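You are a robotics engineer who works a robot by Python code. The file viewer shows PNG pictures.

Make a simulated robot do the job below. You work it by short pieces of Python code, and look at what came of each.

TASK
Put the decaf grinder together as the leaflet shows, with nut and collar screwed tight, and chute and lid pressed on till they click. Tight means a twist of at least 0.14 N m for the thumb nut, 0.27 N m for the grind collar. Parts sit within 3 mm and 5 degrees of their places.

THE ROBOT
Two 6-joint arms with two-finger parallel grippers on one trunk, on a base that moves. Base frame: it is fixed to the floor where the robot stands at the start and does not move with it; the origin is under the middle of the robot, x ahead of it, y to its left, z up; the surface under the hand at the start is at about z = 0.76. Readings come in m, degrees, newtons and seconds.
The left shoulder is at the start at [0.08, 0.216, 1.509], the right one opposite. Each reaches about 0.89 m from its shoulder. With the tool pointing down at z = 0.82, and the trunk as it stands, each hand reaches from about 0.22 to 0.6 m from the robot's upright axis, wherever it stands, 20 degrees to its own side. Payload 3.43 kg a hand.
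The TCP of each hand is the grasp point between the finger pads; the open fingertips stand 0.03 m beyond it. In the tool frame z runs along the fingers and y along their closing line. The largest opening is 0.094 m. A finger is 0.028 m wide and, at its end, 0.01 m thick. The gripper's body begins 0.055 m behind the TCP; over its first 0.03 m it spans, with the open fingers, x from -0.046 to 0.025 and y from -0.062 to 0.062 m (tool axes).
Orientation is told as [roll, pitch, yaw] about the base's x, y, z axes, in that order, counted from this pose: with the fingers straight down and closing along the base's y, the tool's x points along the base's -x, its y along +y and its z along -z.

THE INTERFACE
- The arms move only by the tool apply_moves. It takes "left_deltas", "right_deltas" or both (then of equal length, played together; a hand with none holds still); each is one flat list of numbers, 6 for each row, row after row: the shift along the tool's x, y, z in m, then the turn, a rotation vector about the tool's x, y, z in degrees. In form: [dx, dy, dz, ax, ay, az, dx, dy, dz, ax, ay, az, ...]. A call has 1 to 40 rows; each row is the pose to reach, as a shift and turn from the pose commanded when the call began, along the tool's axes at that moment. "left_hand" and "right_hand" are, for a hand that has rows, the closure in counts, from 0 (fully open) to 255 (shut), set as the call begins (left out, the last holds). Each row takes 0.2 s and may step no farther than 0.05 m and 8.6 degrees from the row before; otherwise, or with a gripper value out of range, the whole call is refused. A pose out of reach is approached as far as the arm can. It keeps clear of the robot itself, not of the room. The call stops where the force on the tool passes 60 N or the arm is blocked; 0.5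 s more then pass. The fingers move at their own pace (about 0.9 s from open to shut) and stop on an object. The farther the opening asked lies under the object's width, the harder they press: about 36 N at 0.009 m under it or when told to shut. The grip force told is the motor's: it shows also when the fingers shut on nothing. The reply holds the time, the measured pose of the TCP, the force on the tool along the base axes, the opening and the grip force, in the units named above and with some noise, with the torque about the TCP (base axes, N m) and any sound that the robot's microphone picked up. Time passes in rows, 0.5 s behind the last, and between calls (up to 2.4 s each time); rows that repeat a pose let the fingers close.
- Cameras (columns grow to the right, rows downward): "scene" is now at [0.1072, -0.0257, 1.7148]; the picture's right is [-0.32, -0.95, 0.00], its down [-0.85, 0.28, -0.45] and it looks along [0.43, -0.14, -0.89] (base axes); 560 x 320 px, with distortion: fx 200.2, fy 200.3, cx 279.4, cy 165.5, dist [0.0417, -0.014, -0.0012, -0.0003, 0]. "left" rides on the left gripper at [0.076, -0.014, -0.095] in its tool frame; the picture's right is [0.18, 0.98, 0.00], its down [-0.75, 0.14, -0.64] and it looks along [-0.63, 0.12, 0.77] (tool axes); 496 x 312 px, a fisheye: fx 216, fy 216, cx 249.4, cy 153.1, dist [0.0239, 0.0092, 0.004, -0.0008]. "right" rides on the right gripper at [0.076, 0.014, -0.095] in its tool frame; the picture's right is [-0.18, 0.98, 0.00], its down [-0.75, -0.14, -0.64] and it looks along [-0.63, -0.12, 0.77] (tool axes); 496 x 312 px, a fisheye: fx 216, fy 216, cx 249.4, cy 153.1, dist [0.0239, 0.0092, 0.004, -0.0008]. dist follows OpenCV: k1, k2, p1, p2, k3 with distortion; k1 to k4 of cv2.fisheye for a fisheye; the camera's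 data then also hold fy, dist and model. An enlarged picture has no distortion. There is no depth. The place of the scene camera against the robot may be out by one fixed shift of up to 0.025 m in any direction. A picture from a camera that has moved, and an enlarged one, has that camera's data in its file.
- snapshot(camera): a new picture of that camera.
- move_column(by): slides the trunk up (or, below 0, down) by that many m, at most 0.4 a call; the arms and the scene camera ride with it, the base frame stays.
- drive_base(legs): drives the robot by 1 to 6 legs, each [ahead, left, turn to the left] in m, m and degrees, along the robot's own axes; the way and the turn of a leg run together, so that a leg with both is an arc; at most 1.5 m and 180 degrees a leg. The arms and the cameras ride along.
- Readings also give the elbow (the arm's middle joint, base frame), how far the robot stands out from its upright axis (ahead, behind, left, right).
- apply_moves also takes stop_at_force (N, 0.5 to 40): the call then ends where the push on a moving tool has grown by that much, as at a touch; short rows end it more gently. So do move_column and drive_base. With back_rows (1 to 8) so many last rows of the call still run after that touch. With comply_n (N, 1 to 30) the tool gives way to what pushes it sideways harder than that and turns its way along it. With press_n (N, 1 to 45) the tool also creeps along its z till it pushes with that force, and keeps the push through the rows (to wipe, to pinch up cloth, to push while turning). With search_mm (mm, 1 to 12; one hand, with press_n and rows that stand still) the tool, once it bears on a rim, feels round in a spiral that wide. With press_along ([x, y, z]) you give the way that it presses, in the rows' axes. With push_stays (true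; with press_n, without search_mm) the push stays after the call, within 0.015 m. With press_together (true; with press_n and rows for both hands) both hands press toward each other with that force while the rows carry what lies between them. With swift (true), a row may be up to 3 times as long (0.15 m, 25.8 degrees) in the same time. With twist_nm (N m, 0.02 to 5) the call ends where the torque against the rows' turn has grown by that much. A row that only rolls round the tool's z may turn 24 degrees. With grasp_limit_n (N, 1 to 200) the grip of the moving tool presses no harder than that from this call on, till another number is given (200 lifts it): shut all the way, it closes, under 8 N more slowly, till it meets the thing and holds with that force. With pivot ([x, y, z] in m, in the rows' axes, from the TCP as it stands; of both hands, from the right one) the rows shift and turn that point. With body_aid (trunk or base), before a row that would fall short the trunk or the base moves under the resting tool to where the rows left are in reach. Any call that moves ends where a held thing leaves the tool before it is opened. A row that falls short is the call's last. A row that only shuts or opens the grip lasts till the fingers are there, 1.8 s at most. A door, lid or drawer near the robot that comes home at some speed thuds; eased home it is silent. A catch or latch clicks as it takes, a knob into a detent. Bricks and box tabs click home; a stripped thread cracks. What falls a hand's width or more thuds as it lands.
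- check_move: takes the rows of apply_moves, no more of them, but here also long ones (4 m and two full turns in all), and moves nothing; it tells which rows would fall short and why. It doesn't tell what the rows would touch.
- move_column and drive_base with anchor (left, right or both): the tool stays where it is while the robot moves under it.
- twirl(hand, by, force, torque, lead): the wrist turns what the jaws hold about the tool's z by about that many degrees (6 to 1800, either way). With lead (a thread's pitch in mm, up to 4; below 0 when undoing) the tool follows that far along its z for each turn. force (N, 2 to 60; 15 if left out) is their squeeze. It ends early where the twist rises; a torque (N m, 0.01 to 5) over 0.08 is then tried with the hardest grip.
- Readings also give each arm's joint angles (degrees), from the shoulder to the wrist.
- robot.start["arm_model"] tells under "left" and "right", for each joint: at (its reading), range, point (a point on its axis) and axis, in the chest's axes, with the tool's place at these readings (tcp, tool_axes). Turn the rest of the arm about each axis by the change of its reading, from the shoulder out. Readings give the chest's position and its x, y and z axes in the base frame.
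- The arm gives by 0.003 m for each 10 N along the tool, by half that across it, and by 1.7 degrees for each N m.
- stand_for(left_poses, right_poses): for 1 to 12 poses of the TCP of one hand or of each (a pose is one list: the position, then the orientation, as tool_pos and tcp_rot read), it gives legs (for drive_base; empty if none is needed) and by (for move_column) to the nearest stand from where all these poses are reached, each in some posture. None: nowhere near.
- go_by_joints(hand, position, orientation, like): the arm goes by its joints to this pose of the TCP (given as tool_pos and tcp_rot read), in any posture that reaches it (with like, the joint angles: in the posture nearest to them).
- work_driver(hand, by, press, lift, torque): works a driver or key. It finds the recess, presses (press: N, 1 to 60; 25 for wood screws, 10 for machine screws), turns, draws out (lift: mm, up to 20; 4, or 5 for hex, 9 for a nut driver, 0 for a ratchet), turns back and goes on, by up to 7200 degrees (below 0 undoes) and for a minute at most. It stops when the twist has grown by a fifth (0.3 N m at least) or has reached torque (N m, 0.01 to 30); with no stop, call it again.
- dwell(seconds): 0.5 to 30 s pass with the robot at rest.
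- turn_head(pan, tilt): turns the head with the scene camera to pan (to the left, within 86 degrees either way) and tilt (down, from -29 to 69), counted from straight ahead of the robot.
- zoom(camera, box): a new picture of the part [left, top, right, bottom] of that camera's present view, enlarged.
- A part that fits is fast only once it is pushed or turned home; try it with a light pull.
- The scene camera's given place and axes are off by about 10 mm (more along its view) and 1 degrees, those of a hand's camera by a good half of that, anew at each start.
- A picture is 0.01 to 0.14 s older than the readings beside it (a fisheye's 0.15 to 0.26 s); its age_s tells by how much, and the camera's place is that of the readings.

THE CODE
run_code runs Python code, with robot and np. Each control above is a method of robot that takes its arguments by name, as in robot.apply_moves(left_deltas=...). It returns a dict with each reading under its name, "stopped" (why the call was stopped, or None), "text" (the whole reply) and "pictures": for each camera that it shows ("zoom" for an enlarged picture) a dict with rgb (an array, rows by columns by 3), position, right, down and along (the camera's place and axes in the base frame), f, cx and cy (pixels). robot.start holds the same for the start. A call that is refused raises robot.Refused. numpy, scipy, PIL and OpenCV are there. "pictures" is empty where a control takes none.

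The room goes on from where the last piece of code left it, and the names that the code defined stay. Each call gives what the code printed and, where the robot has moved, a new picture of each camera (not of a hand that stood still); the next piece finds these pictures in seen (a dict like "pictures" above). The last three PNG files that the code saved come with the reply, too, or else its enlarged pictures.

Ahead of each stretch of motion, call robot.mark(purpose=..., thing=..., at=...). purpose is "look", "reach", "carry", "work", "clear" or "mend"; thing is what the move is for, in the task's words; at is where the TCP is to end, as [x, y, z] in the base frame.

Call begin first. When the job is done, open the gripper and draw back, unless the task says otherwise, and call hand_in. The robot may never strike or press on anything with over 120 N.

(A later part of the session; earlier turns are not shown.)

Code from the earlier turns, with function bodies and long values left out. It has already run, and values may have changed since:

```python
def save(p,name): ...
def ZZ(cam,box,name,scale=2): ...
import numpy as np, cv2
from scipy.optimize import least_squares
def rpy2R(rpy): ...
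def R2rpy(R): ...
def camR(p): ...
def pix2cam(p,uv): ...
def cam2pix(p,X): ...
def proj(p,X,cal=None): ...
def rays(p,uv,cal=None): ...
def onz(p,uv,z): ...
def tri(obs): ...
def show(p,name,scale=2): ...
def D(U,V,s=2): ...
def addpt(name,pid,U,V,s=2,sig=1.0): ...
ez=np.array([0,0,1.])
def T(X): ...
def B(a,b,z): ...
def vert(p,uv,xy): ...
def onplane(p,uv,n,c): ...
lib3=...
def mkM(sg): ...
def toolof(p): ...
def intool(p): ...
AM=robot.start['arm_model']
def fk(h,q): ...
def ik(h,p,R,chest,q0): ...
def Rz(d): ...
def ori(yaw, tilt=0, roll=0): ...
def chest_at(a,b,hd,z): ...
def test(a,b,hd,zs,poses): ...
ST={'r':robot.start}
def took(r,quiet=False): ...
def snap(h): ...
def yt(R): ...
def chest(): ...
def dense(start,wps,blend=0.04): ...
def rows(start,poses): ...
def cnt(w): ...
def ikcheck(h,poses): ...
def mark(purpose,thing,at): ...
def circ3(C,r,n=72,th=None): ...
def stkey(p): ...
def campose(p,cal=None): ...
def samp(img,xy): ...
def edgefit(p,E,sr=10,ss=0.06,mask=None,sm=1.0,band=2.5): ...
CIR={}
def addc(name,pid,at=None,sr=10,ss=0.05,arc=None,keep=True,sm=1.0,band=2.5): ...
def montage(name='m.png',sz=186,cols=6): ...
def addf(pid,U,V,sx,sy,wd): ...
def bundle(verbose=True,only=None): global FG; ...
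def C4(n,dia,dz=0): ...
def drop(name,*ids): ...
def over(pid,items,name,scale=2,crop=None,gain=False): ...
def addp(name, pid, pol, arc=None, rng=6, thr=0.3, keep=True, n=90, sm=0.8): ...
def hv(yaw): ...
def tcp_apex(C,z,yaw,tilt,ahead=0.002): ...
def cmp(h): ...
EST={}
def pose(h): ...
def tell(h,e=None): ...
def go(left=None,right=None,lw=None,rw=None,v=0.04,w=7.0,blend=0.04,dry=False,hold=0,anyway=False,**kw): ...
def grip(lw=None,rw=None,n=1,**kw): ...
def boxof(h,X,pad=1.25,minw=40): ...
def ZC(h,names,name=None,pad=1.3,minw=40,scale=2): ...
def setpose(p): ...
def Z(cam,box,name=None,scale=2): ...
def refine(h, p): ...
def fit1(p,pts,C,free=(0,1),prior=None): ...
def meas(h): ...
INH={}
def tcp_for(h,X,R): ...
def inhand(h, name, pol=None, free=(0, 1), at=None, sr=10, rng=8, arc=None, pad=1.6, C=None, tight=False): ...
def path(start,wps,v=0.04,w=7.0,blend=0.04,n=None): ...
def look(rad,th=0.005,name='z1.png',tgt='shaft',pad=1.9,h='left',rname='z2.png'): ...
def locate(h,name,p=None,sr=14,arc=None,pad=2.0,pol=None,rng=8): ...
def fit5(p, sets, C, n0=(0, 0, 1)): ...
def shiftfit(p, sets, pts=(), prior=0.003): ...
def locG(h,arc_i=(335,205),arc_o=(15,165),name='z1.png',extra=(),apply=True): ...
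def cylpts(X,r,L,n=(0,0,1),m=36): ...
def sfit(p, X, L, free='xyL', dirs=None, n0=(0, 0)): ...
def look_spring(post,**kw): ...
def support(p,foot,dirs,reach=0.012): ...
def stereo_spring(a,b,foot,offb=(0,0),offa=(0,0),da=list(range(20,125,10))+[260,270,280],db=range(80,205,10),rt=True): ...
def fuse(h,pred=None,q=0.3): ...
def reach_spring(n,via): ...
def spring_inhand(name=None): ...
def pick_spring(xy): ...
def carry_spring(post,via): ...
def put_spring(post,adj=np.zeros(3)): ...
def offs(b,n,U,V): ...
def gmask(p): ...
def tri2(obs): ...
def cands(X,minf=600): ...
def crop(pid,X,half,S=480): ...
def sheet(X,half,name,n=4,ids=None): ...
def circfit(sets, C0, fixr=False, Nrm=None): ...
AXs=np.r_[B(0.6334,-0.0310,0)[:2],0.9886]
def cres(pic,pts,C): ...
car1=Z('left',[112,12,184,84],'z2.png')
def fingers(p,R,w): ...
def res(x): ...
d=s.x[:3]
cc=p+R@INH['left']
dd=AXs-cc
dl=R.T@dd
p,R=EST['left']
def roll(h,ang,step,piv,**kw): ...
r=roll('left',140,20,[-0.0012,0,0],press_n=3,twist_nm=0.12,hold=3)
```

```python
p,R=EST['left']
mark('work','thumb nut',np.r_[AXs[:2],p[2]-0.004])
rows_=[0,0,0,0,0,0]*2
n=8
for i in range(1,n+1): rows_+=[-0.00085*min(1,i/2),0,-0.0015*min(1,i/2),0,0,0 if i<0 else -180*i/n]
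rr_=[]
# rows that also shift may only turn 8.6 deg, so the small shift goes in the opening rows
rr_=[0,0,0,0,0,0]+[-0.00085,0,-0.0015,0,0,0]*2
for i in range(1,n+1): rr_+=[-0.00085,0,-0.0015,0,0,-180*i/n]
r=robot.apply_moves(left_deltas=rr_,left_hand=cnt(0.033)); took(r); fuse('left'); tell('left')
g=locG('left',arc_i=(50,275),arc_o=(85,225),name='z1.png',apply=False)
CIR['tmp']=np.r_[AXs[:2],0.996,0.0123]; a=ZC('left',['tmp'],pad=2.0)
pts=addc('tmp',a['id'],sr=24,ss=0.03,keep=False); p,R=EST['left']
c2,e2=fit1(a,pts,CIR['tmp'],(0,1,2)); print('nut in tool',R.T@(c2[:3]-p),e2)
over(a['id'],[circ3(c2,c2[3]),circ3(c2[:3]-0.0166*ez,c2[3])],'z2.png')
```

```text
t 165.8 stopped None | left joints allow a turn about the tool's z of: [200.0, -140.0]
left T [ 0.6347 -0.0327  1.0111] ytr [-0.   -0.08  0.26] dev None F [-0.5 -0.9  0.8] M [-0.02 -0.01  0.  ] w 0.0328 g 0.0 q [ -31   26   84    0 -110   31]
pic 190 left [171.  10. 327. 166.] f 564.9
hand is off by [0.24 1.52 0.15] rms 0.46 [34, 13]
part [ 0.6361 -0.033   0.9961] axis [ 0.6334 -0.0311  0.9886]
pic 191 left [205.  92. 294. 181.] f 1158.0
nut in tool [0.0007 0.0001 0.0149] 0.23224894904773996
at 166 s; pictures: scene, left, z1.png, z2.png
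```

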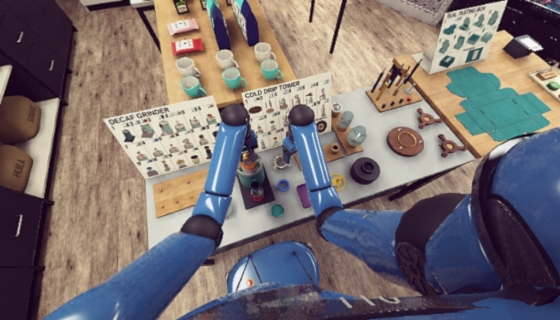

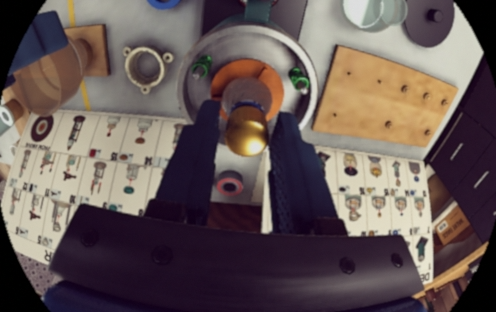

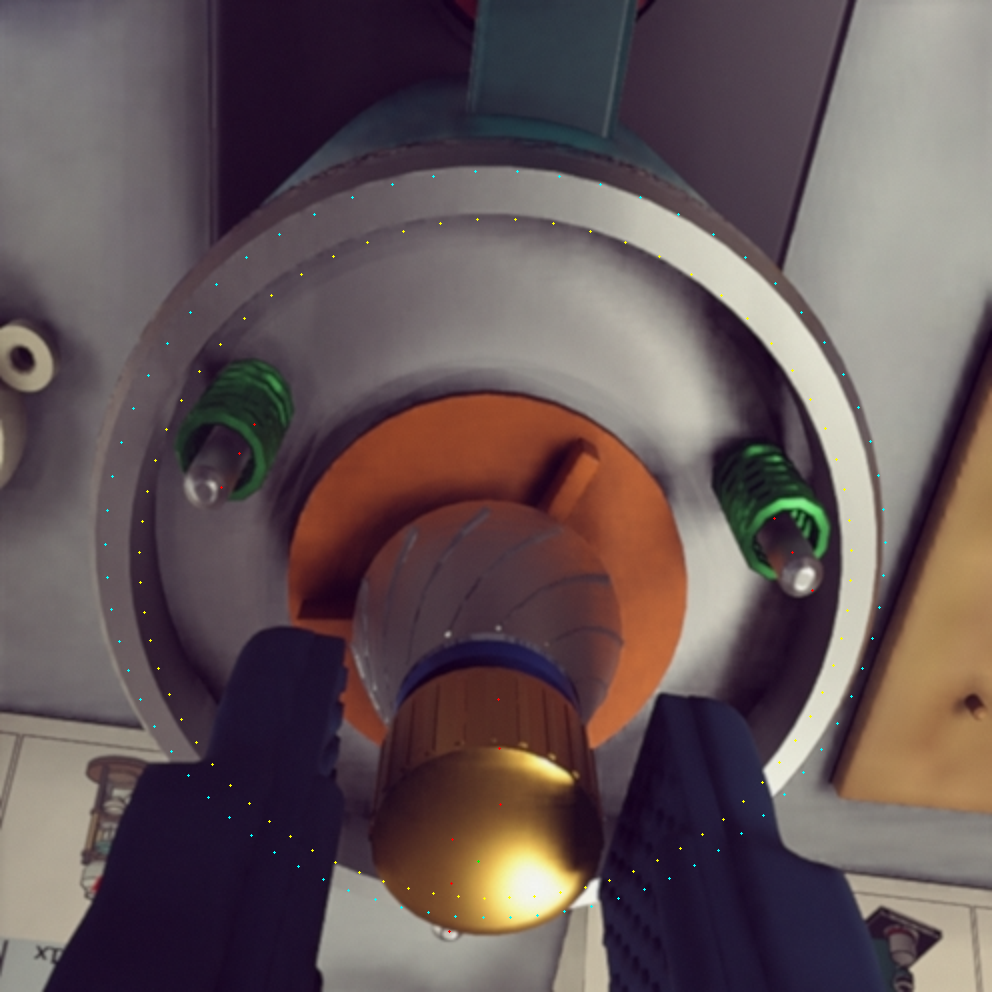

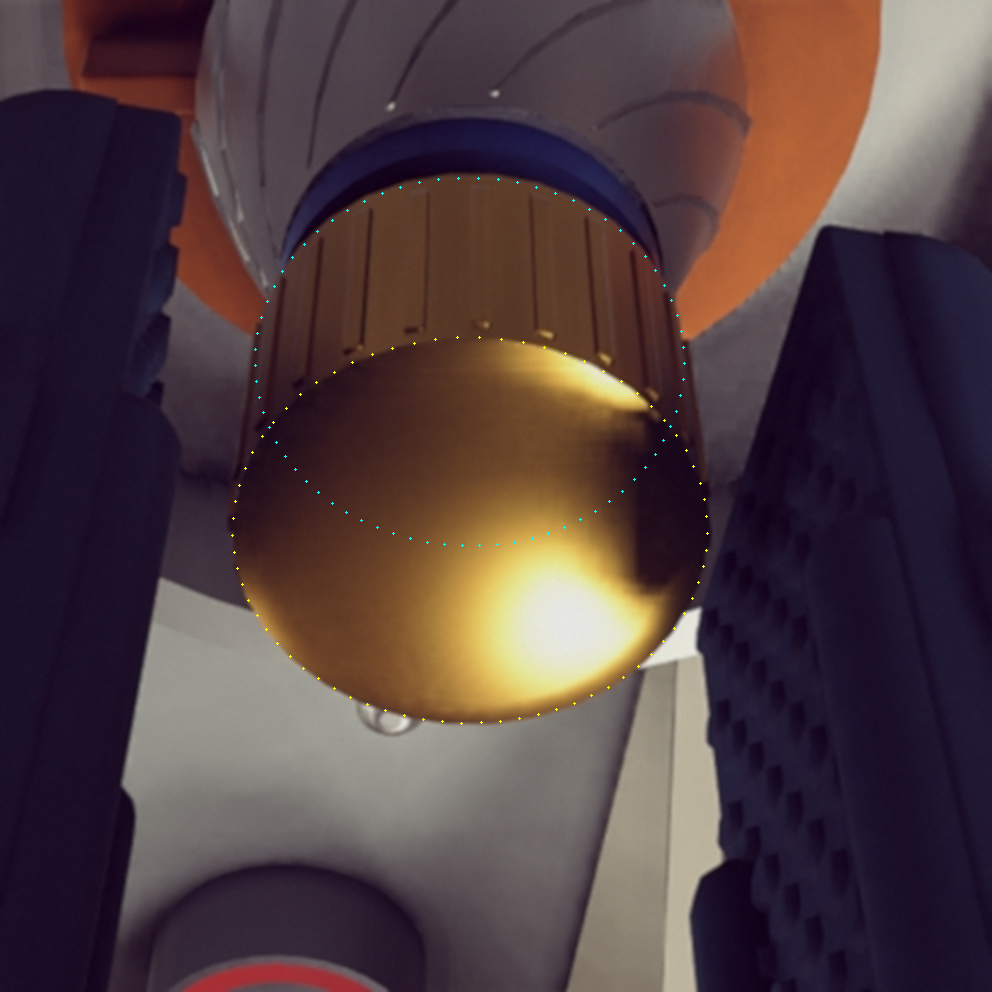

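```python
locG('left',arc_i=(50,275),arc_o=(85,225),name=None,apply=True)
rb1=Z('left',[205,158,255,208],'z1.png'); car2=Z('left',[112,35,180,103])
mark('work','thumb nut',np.r_[AXs[:2],1.007])
r=robot.twirl(hand='left',by=1800,force=15,torque=0.2,lead=1.25); took(r); fuse('left'); tell('left'); print(r['text'])
b=Z('right',[390,160,450,220],'z2.png')
```

```text
pic 192 left [171.  10. 327. 166.] f 564.9
hand is off by [0.24 1.53 0.11] rms 0.58 [32, 14]
part [ 0.6363 -0.0315  0.9962] axis [ 0.6334 -0.0311  0.9886]
t 225.6 stopped None | fingers rolled: 1080.0 ; strokes: 7
left T [ 0.6362 -0.0327  1.0079] ytr [179.67  -0.43   0.25] dev None F [ 0.  -1.  -0.2] M [-0.01 -0.02  0.  ] w 0.0377 g 0.1 q [ -31   26   84    0 -109 -150]
t: 225.6
left_tool_pos: [0.6123, -0.1761, 1.0073]
left_tcp_rot: [0.3, 0.4, 166.4]
left_contact_force: [-0.2, -1.0, -0.2]
left_mean force: [-0.11, 0.0, -0.03]
left_ft_torque: [-0.02, -0.02, 0.0]
left_grip_width: 0.0377
left_gripper_force: 0.1
left_joint angles: [-30.8, 25.7, 0.0, 84.3, 0.0, -109.4, -149.7]
left_elbow: [0.3892, 0.0405, 1.1392]
right_tool_pos: [0.5333, -0.3476, 0.9882]
right_tcp_rot: [0.1, 0.0, 6.6]
right_contact_force: [-1.0, -0.4, 0.1]
right_mean force: [0.0, -0.06, -0.04]
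right_ft_torque: [0.02, 0.02, -0.02]
right_grip_width: 0.0747
right_gripper_force: 0.1
right_joint angles: [1.7, 8.4, 0.0, 105.8, 0.1, -114.2, -21.4]
right_elbow: [0.2359, -0.2697, 1.0949]
trunk travel left (down, up): [-0.781, 0.059]
robot x, y, heading: [0.1213, -0.0207, -13.1]
stands out: [0.616, 0.4, 0.335, 0.347]
chest position: [0.1221, -0.018, 1.4493]
chest axes: [[0.9738, -0.2273, -0.0002], [0.2273, 0.9738, 0.0], [0.0002, -0.0001, 1.0]]
head pan, tilt: [-18.5, 63.2]
fingers rolled: 1080.0
strokes: 7
at 226 s; pictures: scene, left, z1.png, z2.png
```

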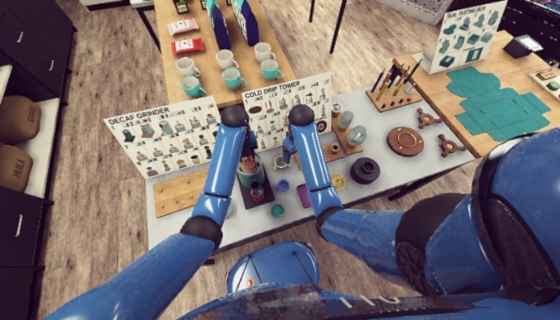

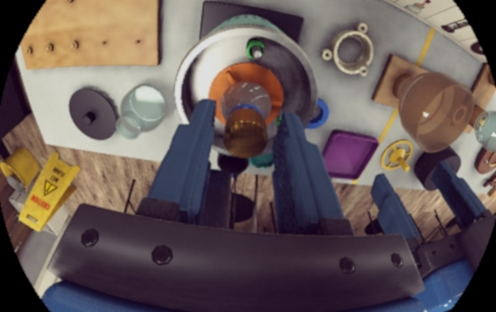

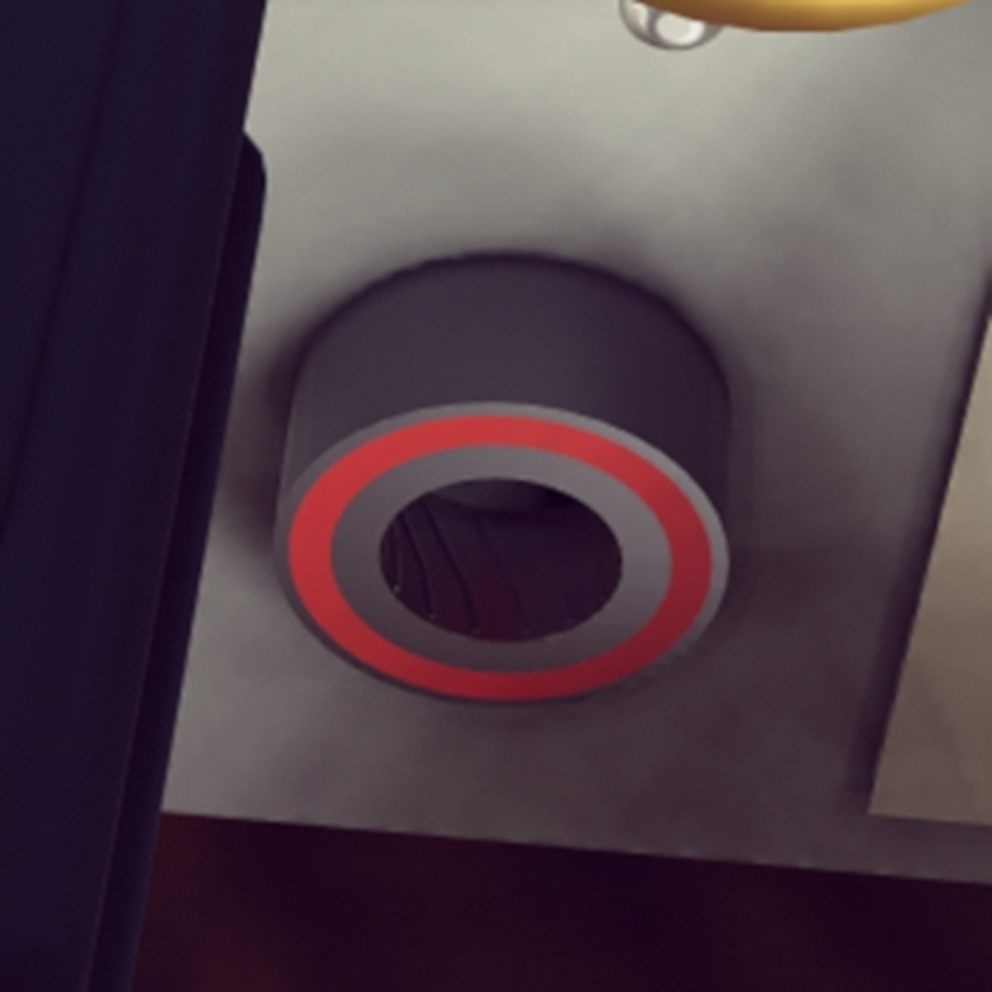

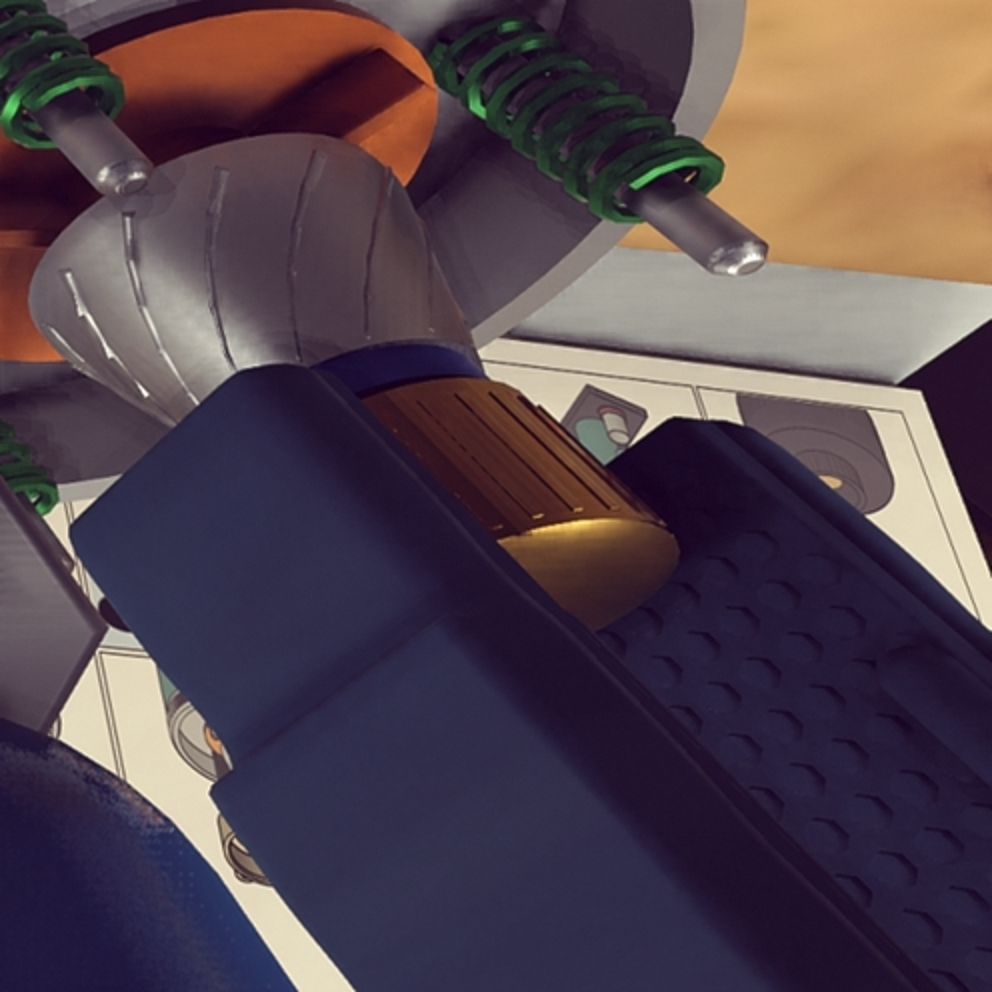

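```python
locG('left',arc_i=(230,95),arc_o=(265,45),name=None,apply=False)
car3=Z('left',[315,12,390,87]); hop1=Z('left',[365,40,496,171],'z1.png')
r=robot.twirl(hand='left',by=720,force=15,torque=0.2,lead=1.25); took(r); fuse('left'); tell('left'); print(r['text'][-600:]); print(r['stopped'])
b=Z('right',[390,160,450,220],'z2.png')
```

```text
pic 196 left [168.  20. 323. 175.] f 581.3
hand is off by [-3.59  0.08 -4.01] rms 0.57 [22, 7]
part [ 0.6349 -0.0323  0.9929] axis [ 0.6334 -0.0311  0.9886]
t 266.0 stopped the twist at the wrist rose to the torque asked for | fingers rolled: 224.0 ; strokes: 5 ; stopped: the twist at the wrist rose to the torque asked for
left T [ 0.6345 -0.0324  1.0067] ytr [ 7.65 -0.2  -0.01] dev None F [-1.2 -0.6 -0.2] M [0.02 0.01 0.02] w 0.0375 g 0.0 q [ -31   26   84    0 -110   38]
ce: [-0.07, 0.11, -0.09]
right_ft_torque: [0.03, 0.01, -0.02]
right_grip_width: 0.0747
right_gripper_force: 0.0
right_joint angles: [1.7, 8.4, 0.0, 105.8, 0.1, -114.2, -21.4]
right_elbow: [0.2359, -0.2697, 1.0949]
trunk travel left (down, up): [-0.781, 0.059]
robot x, y, heading: [0.1213, -0.0207, -13.1]
stands out: [0.565, 0.4, 0.335, 0.347]
chest position: [0.1221, -0.018, 1.4493]
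chest axes: [[0.9738, -0.2273, -0.0003], [0.2273, 0.9738, 0.0001], [0.0002, -0.0001, 1.0]]
head pan, tilt: [-18.5, 63.2]
fingers rolled: 224.0
strokes: 5
stopped: the twist at the wrist rose to the torque asked for
the twist at the wrist rose to the torque asked for
at 266 s; pictures: scene, left, z1.png, z2.png
```

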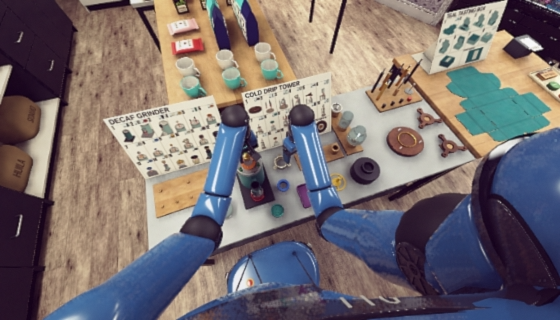

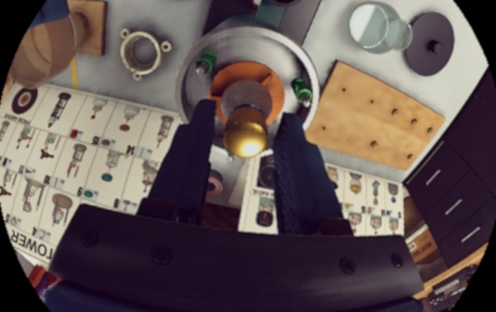

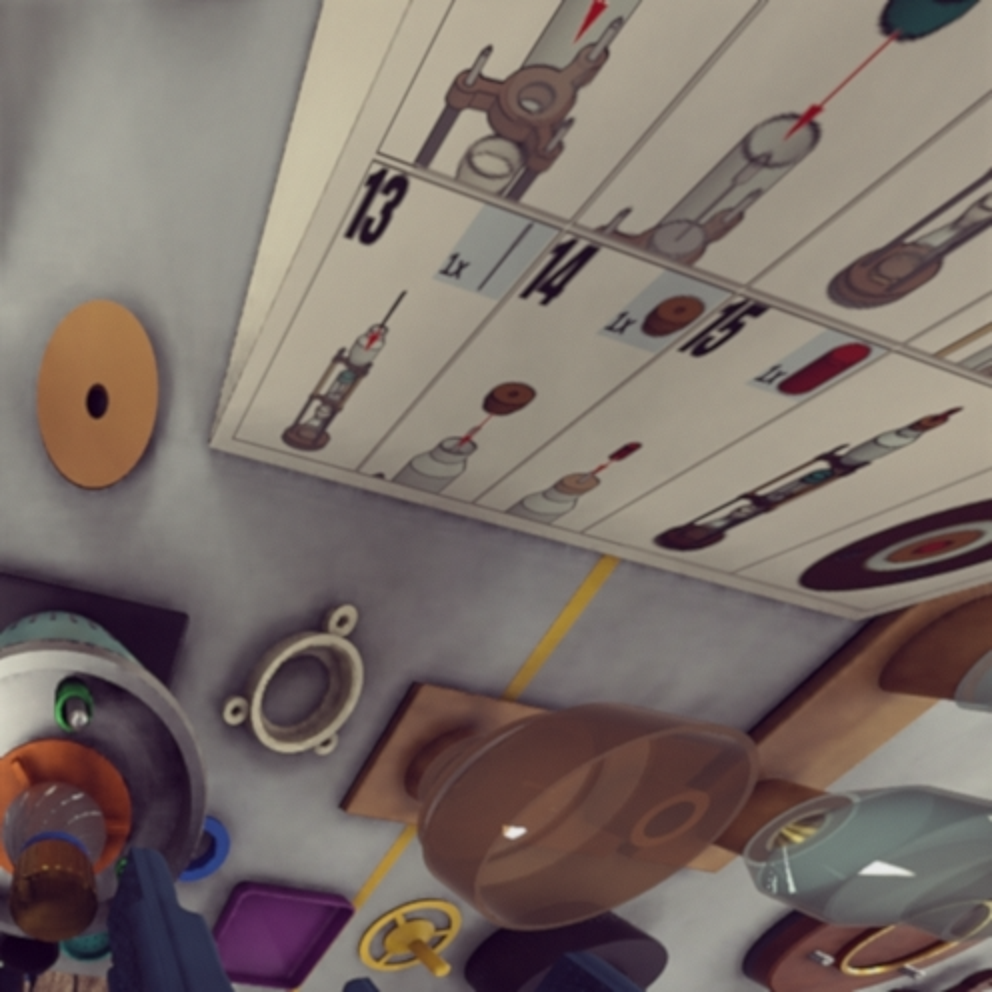

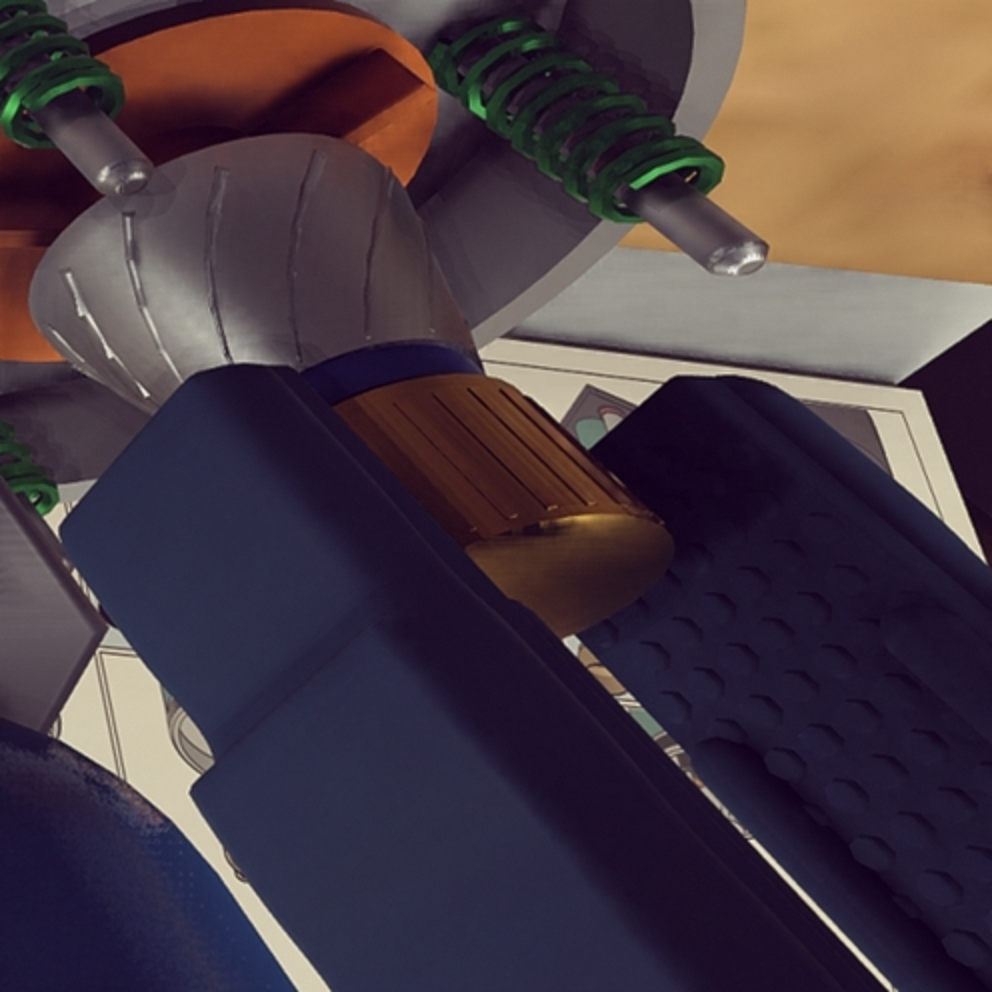

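```python
locG('left',arc_i=(58,283),arc_o=(93,233),name=None,apply=True)
CIR['car_t']=np.r_[B(0.667,-0.185,0.78),0.03]
car4=ZC('left',['car_t'],'z1.png',pad=1.8)
car5=ZC('right',['car_t'],'z2.png',pad=1.8)
show(car3,'z3.png',2); print(car1['id'],car2['id'],car3['id'],car4['id'],car5['id'])
```

```text
pic 200 left [168.  11. 327. 170.] f 554.4
hand is off by [ 0.12  1.83 -0.84] rms 0.67 [30, 10]
part [ 0.636  -0.0308  0.9909] axis [ 0.6334 -0.0311  0.9886]
pic 201 left [108.  13. 178.  82.] f 925.1
pic 202 right [227.  68. 295. 136.] f 1455.8
179 194 197 201 202
at 266 s; pictures: z1.png, z2.png, z3.png
```

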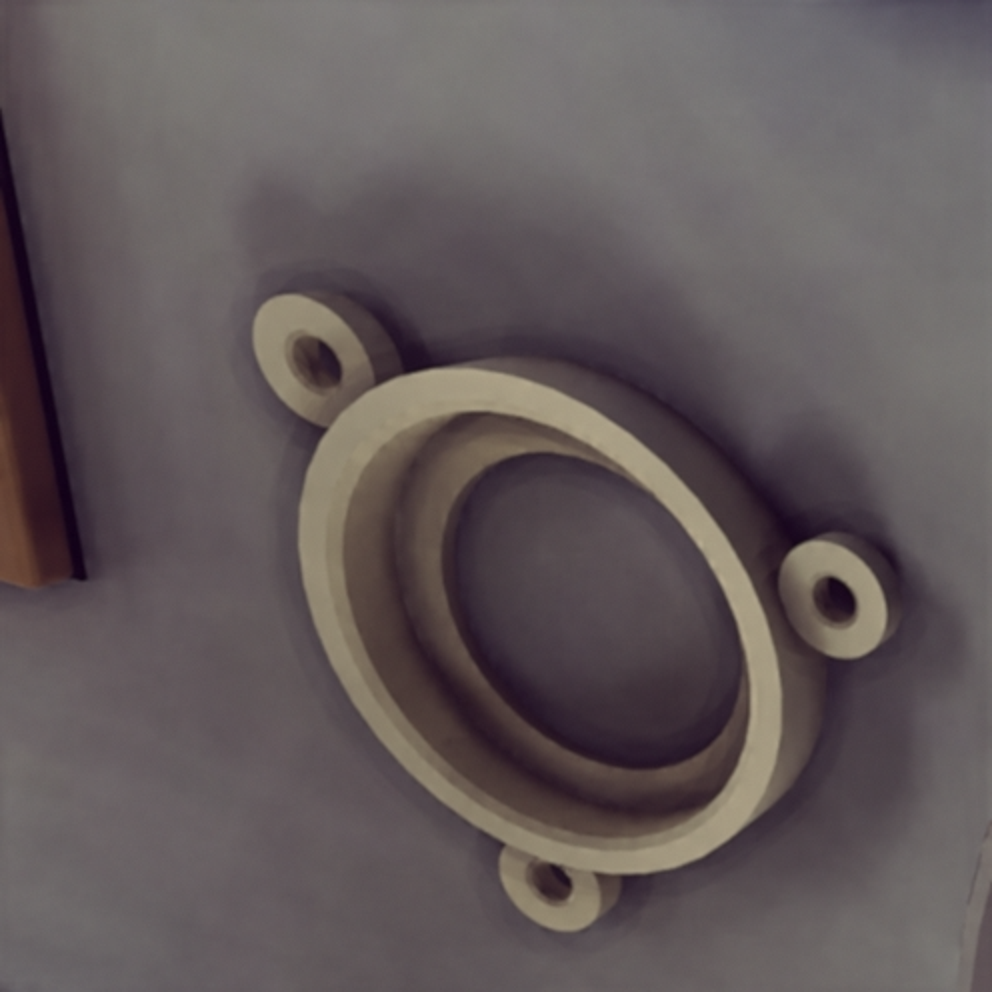

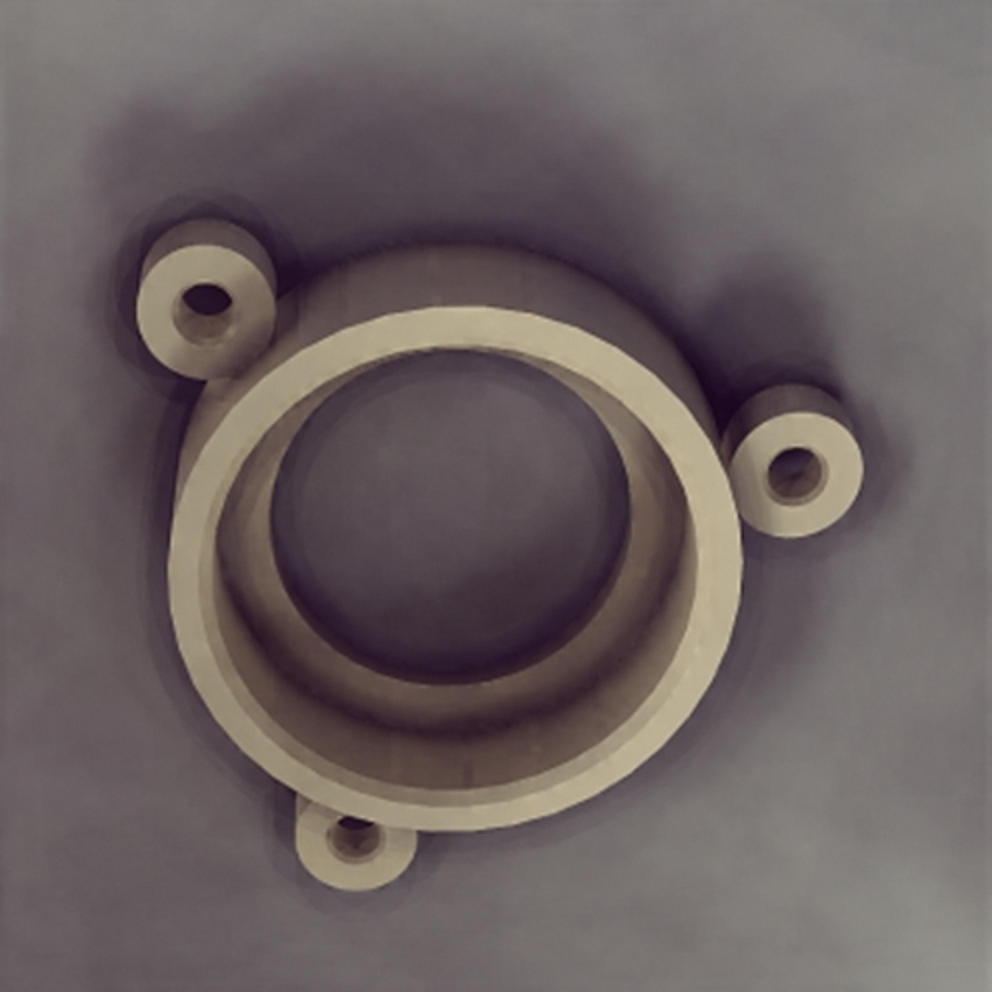

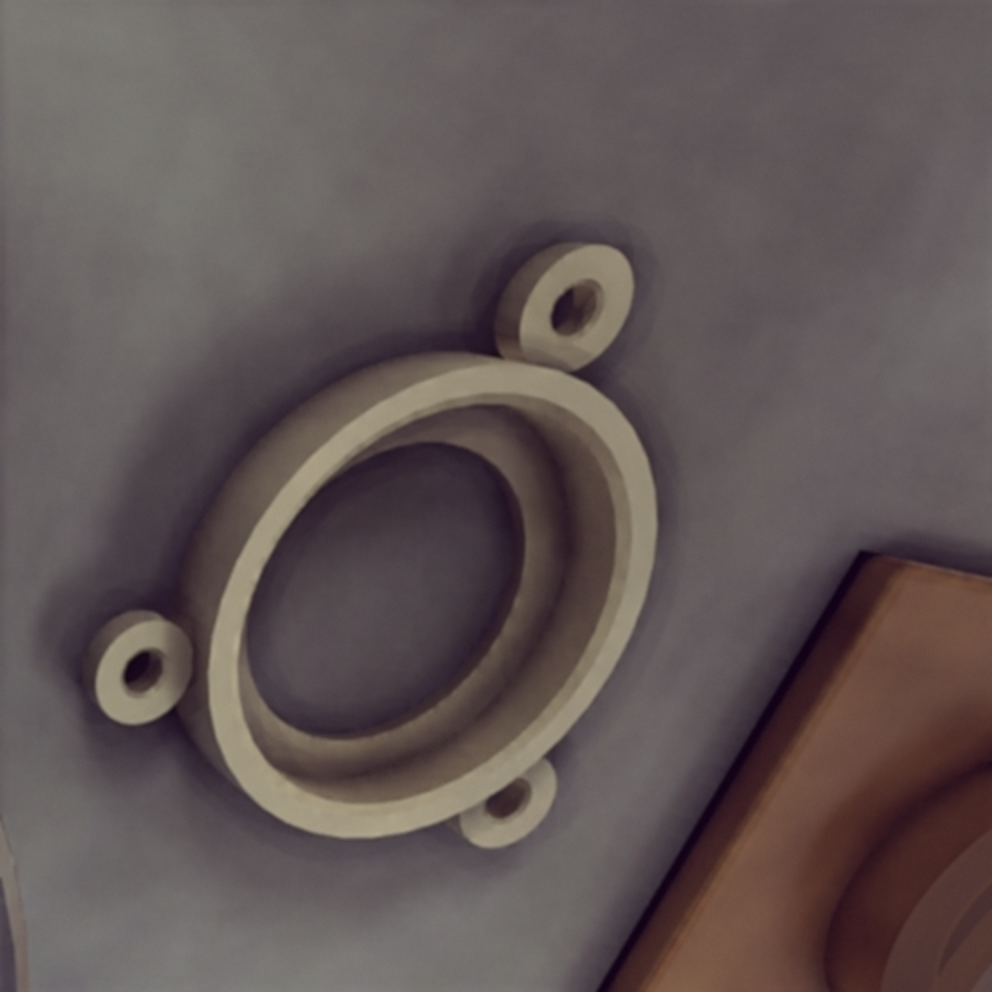

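```python
def DD(L): return np.array([D(*u) for u in L])
top=DD([(169,570),(178,510),(205,445),(250,388),(310,340),(380,314),(460,306),(540,316),(610,345),(670,392),(715,452),(738,520),(742,570),(730,645),(695,715),(640,775),(570,813),(500,829),(450,831),(380,821),(310,795),(250,752),(200,690),(175,625)])
bot=DD([(300,280),(350,254),(400,243),(450,240),(510,246),(570,265),(630,302),(680,355)])
inn=DD([(217,570),(222,620),(260,700),(330,758),(400,782),(460,789),(530,778),(600,745),(660,680),(690,610),(696,560),(686,495),(650,428)])
flo=DD([(271,510),(280,570),(320,635),(380,674),(445,686),(510,676),(570,640),(615,580),(631,510),(618,445),(585,395),(310,400),(282,450)])
e1=DD([(136,312),(150,270),(200,246),(255,264),(274,310),(150,354),(190,378)]); e2=DD([(733,460),(755,424),(798,412),(842,428),(863,470),(845,517),(790,538),(755,526)]); e3=DD([(296,838),(312,875),(355,891),(398,877),(416,840)])
ear0=[np.ravel(onz(car5,DD([u]),0.766)) for u in [(205,312),(795,475),(355,837)]]
c0=np.mean(ear0,0); print(T(c0),[(np.linalg.norm(e-c0).round(4),np.degrees(np.arctan2(*T(e-c0)[1::-1])).round(1)) for e in ear0])
ang0=[np.arctan2(*(e-c0)[1::-1]) for e in ear0]
def res(x):
    cx,cy,zt,rt,ze,re,ph,ri,rf,zf,Re=x; o=[cres(car5,top,np.r_[cx,cy,zt,rt]),0.5*cres(car5,bot,np.r_[cx,cy,0.76,rt]),cres(car5,inn,np.r_[cx,cy,zt-0.001,ri]),cres(car5,flo,np.r_[cx,cy,zf,rf])]
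    for k,e in enumerate((e1,e2,e3)):
        an_=ph+np.round((ang0[k]-ang0[0])/(2*np.pi/3))*2*np.pi/3; o.append(cres(car5,e,np.r_[cx+Re*np.cos(an_),cy+Re*np.sin(an_),ze,re]))
    return np.concatenate(o)
s=least_squares(res,[c0[0],c0[1],0.777,0.031,0.766,0.008,ang0[0],0.025,0.02,0.763,0.041],x_scale=[1e-3]*6+[0.02]+[1e-3]*4)
x=s.x; print(T(np.r_[x[:3]]),x.round(4),np.degrees(x[6])+13.2,np.std(s.fun))
CARX=x.copy()
```

```text
[ 0.6776 -0.187   0.766 ] [(np.float64(0.042), np.float64(-126.3)), (np.float64(0.042), np.float64(113.6)), (np.float64(0.0419), np.float64(-6.4))]
[ 0.6749 -0.1875  0.7796] [ 0.6143 -0.3367  0.7796  0.0337  0.7718  0.0079 -2.4337  0.0283  0.0223  0.7628  0.0412] -126.2381041482695 1.154866543116192
at 266 s; pictures: none, as the robot has not moved
```

```python
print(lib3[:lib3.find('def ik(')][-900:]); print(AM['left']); 
q=np.array(ST['r']['left_joint angles']); pp_,RR_,PP=fk('left',q); cp,cR=chest(); print(np.array([T(cp+cR@x) for x in PP]))
red=DD([(288,552),(305,497),(360,448),(430,422),(500,416),(570,425),(640,455),(695,510),(711,560),(690,622),(630,675),(560,698),(500,701),(430,692),(360,662),(308,610)])
out=DD([(274,545),(290,495),(350,440),(430,408),(500,402),(580,413),(650,445),(710,503),(728,560),(715,610),(670,660)])
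foot=DD([(310,345),(350,300),(420,264),(500,253),(580,265),(660,305),(715,365)])
s=least_squares(lambda x:np.r_[cres(rb1,out,x),cres(rb1,foot,np.r_[x[:2],0.76,x[3]])],np.r_[B(0.92,-0.028,0.785),0.027],x_scale=1e-3); print(T(s.x[:3]),s.x[3],np.std(s.fun)); CIR['ring_t']=s.x.copy()
print([ (c[0],c[1],c[2]) for c in cands(CIR['ring_t'])[:8]])
w1=Z('left',[130,90,370,260],'z1.png')
w2=Z('right',[200,90,420,260],'z2.png')
w3=Z('scene',[200,80,290,170],'z3.png')
```

```text
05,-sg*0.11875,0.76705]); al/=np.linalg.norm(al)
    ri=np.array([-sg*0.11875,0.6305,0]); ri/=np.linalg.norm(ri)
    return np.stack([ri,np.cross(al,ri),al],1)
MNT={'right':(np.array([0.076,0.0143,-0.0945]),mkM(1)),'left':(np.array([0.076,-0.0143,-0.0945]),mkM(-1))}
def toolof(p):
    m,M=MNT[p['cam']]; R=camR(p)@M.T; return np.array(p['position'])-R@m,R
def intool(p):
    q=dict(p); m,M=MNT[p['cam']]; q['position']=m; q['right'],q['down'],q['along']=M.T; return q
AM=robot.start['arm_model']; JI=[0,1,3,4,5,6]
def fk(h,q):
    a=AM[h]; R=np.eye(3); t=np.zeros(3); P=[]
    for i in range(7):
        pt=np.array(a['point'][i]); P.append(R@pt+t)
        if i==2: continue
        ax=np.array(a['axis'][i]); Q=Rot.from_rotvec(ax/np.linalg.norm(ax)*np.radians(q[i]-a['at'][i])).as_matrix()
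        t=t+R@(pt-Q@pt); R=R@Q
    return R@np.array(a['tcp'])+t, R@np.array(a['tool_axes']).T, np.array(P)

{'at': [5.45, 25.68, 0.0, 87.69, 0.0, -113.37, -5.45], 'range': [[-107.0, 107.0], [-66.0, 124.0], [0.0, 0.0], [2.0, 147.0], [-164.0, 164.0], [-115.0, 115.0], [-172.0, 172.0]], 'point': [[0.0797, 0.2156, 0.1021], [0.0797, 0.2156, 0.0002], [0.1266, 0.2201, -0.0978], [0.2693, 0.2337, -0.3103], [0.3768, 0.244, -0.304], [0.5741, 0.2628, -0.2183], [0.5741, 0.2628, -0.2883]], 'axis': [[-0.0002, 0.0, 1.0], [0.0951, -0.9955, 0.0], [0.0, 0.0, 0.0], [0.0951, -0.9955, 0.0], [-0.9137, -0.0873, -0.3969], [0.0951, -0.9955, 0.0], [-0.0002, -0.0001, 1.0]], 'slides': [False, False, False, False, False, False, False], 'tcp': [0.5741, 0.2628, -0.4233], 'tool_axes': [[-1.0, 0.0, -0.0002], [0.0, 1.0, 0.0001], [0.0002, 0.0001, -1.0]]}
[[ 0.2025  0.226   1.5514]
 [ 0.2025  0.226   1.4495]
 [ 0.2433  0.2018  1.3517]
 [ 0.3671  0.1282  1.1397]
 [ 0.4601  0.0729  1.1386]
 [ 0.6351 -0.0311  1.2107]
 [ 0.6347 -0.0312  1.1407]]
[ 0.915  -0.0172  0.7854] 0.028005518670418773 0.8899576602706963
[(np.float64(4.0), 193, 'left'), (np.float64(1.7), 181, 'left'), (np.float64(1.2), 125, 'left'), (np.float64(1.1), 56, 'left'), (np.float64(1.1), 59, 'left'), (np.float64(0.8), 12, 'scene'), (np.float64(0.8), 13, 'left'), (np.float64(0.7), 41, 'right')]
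at 266 s; pictures: z1.png, z2.png, z3.png
```

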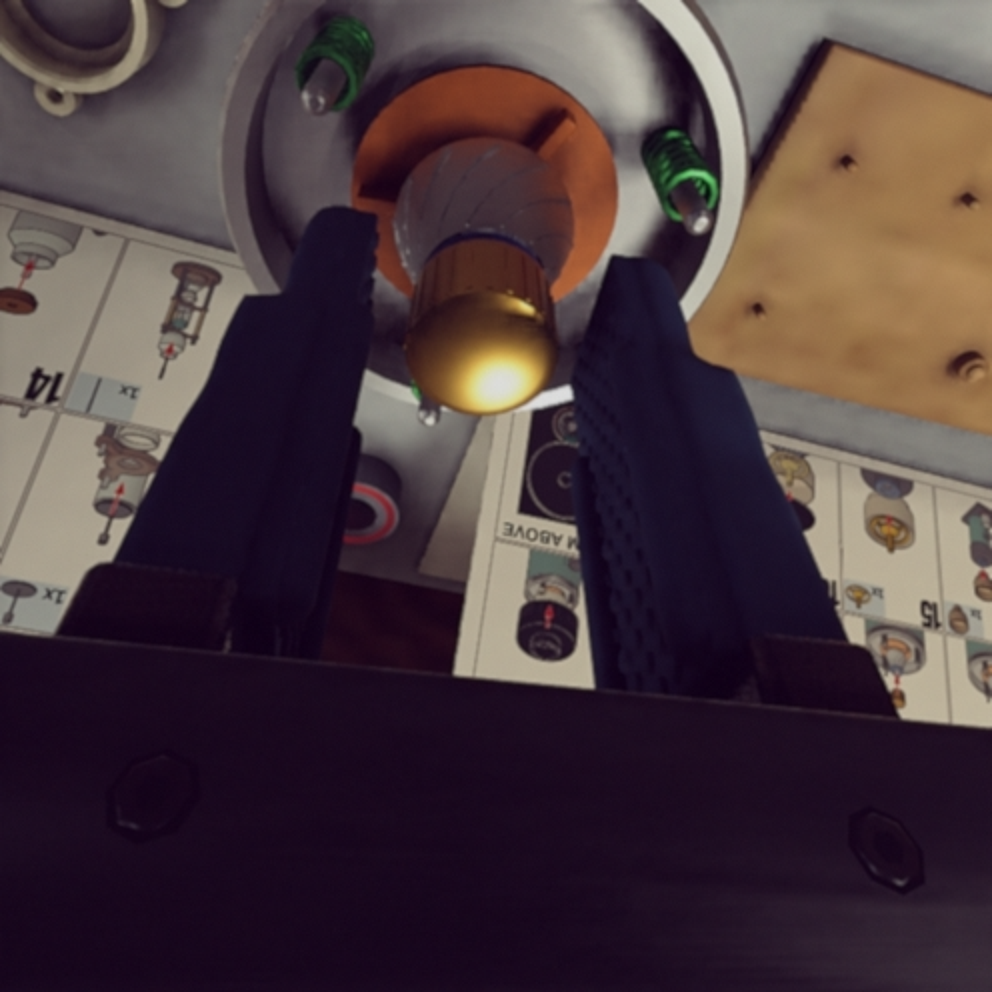

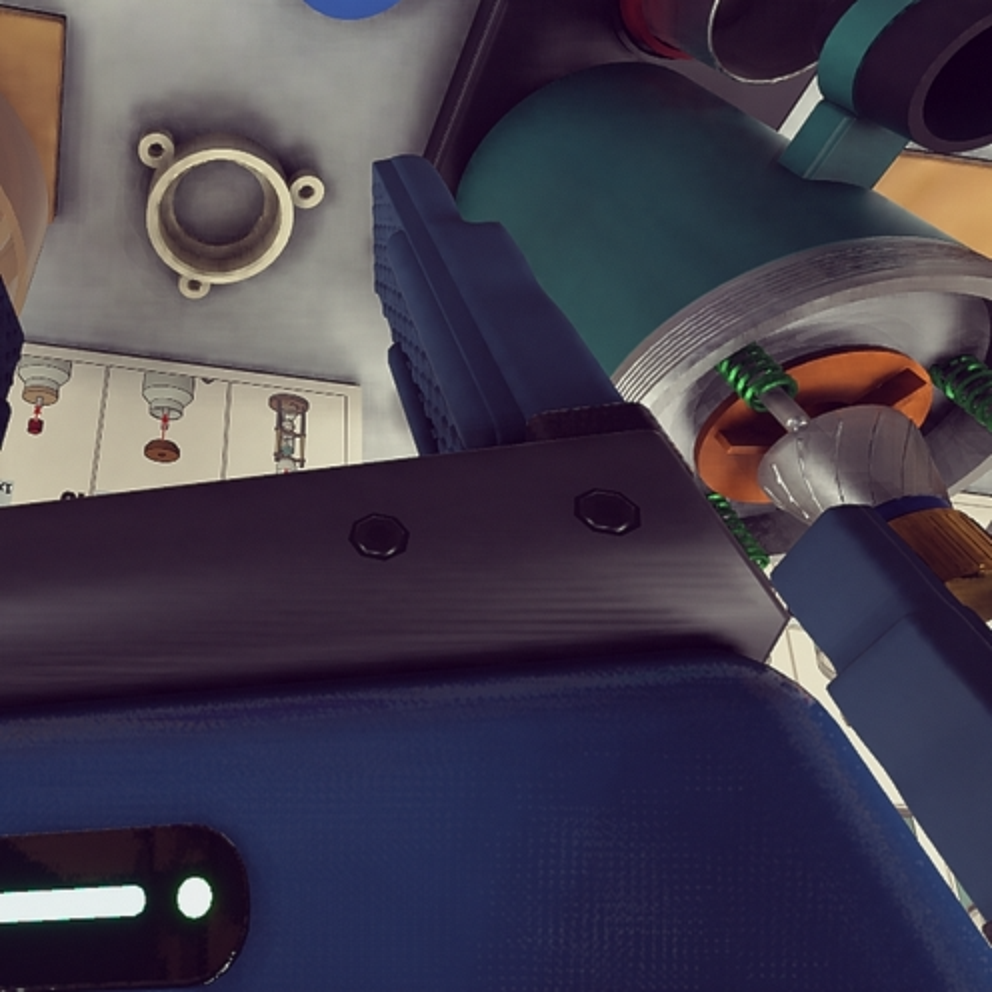

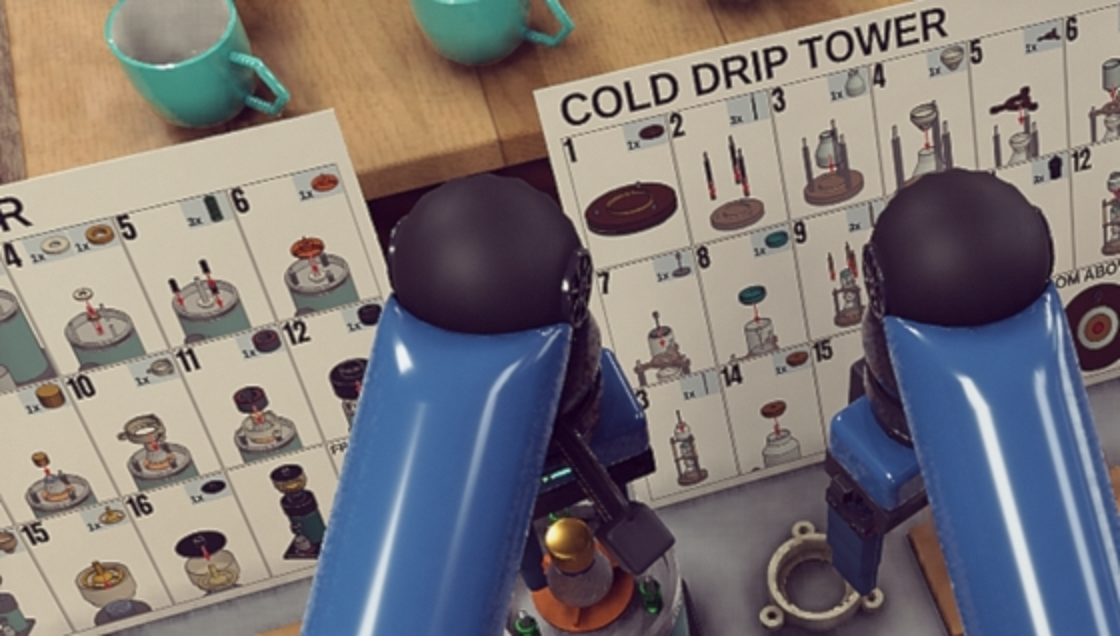

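```python
w3=Z('scene',[170,190,390,316],'z1.png')
print(robot.start['stands out'], robot.start['text'][:3000])
print([ (c[0],c[1],c[2]) for c in cands(B(0.35,0.1,0.2))[:12]])
```

```text
[0.621, 0.332, 0.325, 0.304] t: 0.0
left_tool_pos: [0.5742, 0.2629, 1.0857]
left_tcp_rot: [-0.1, 0.0, 0.0]
left_contact_force: [-0.3, -0.5, -0.7]
left_ft_torque: [-0.01, 0.0, -0.03]
left_grip_width: 0.0941
left_gripper_force: 0.1
left_joint angles: [5.5, 25.7, 0.0, 87.7, 0.0, -113.4, -5.5]
left_elbow: [0.2722, 0.2341, 1.1999]
right_tool_pos: [0.4056, -0.2176, 1.0002]
right_tcp_rot: [0.0, 0.0, 0.0]
right_contact_force: [-0.1, 0.5, -0.1]
right_ft_torque: [-0.01, 0.03, 0.02]
right_grip_width: 0.0942
right_gripper_force: 0.0
right_joint angles: [0.4, -3.9, 0.0, 111.5, 0.0, -107.5, -0.4]
right_elbow: [0.0914, -0.2168, 1.1416]
trunk travel left (down, up): [-0.84, 0.0]
robot x, y, heading: [-0.0031, -0.0058, 0.2]
stands out: [0.621, 0.332, 0.325, 0.304]
chest position: [0.0008, 0.0005, 1.5088]
chest axes: [[1.0, 0.0, -0.0002], [0.0, 1.0, 0.0], [0.0002, 0.0, 1.0]]
head pan, tilt: [-18.5, 63.2]
[(np.float64(0.7), 81, 'left'), (np.float64(0.6), 189, 'left'), (np.float64(0.6), 196, 'left'), (np.float64(0.4), 9, 'scene'), (np.float64(0.4), 10, 'right'), (np.float64(0.3), 206, 'scene'), (np.float64(0.2), 4, 'scene'), (np.float64(0.2), 8, 'left'), (np.float64(0.2), 11, 'left'), (np.float64(0.2), 38, 'right'), (np.float64(0.2), 70, 'right'), (np.float64(0.2), 77, 'right')]
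at 266 s; pictures: z1.png
```

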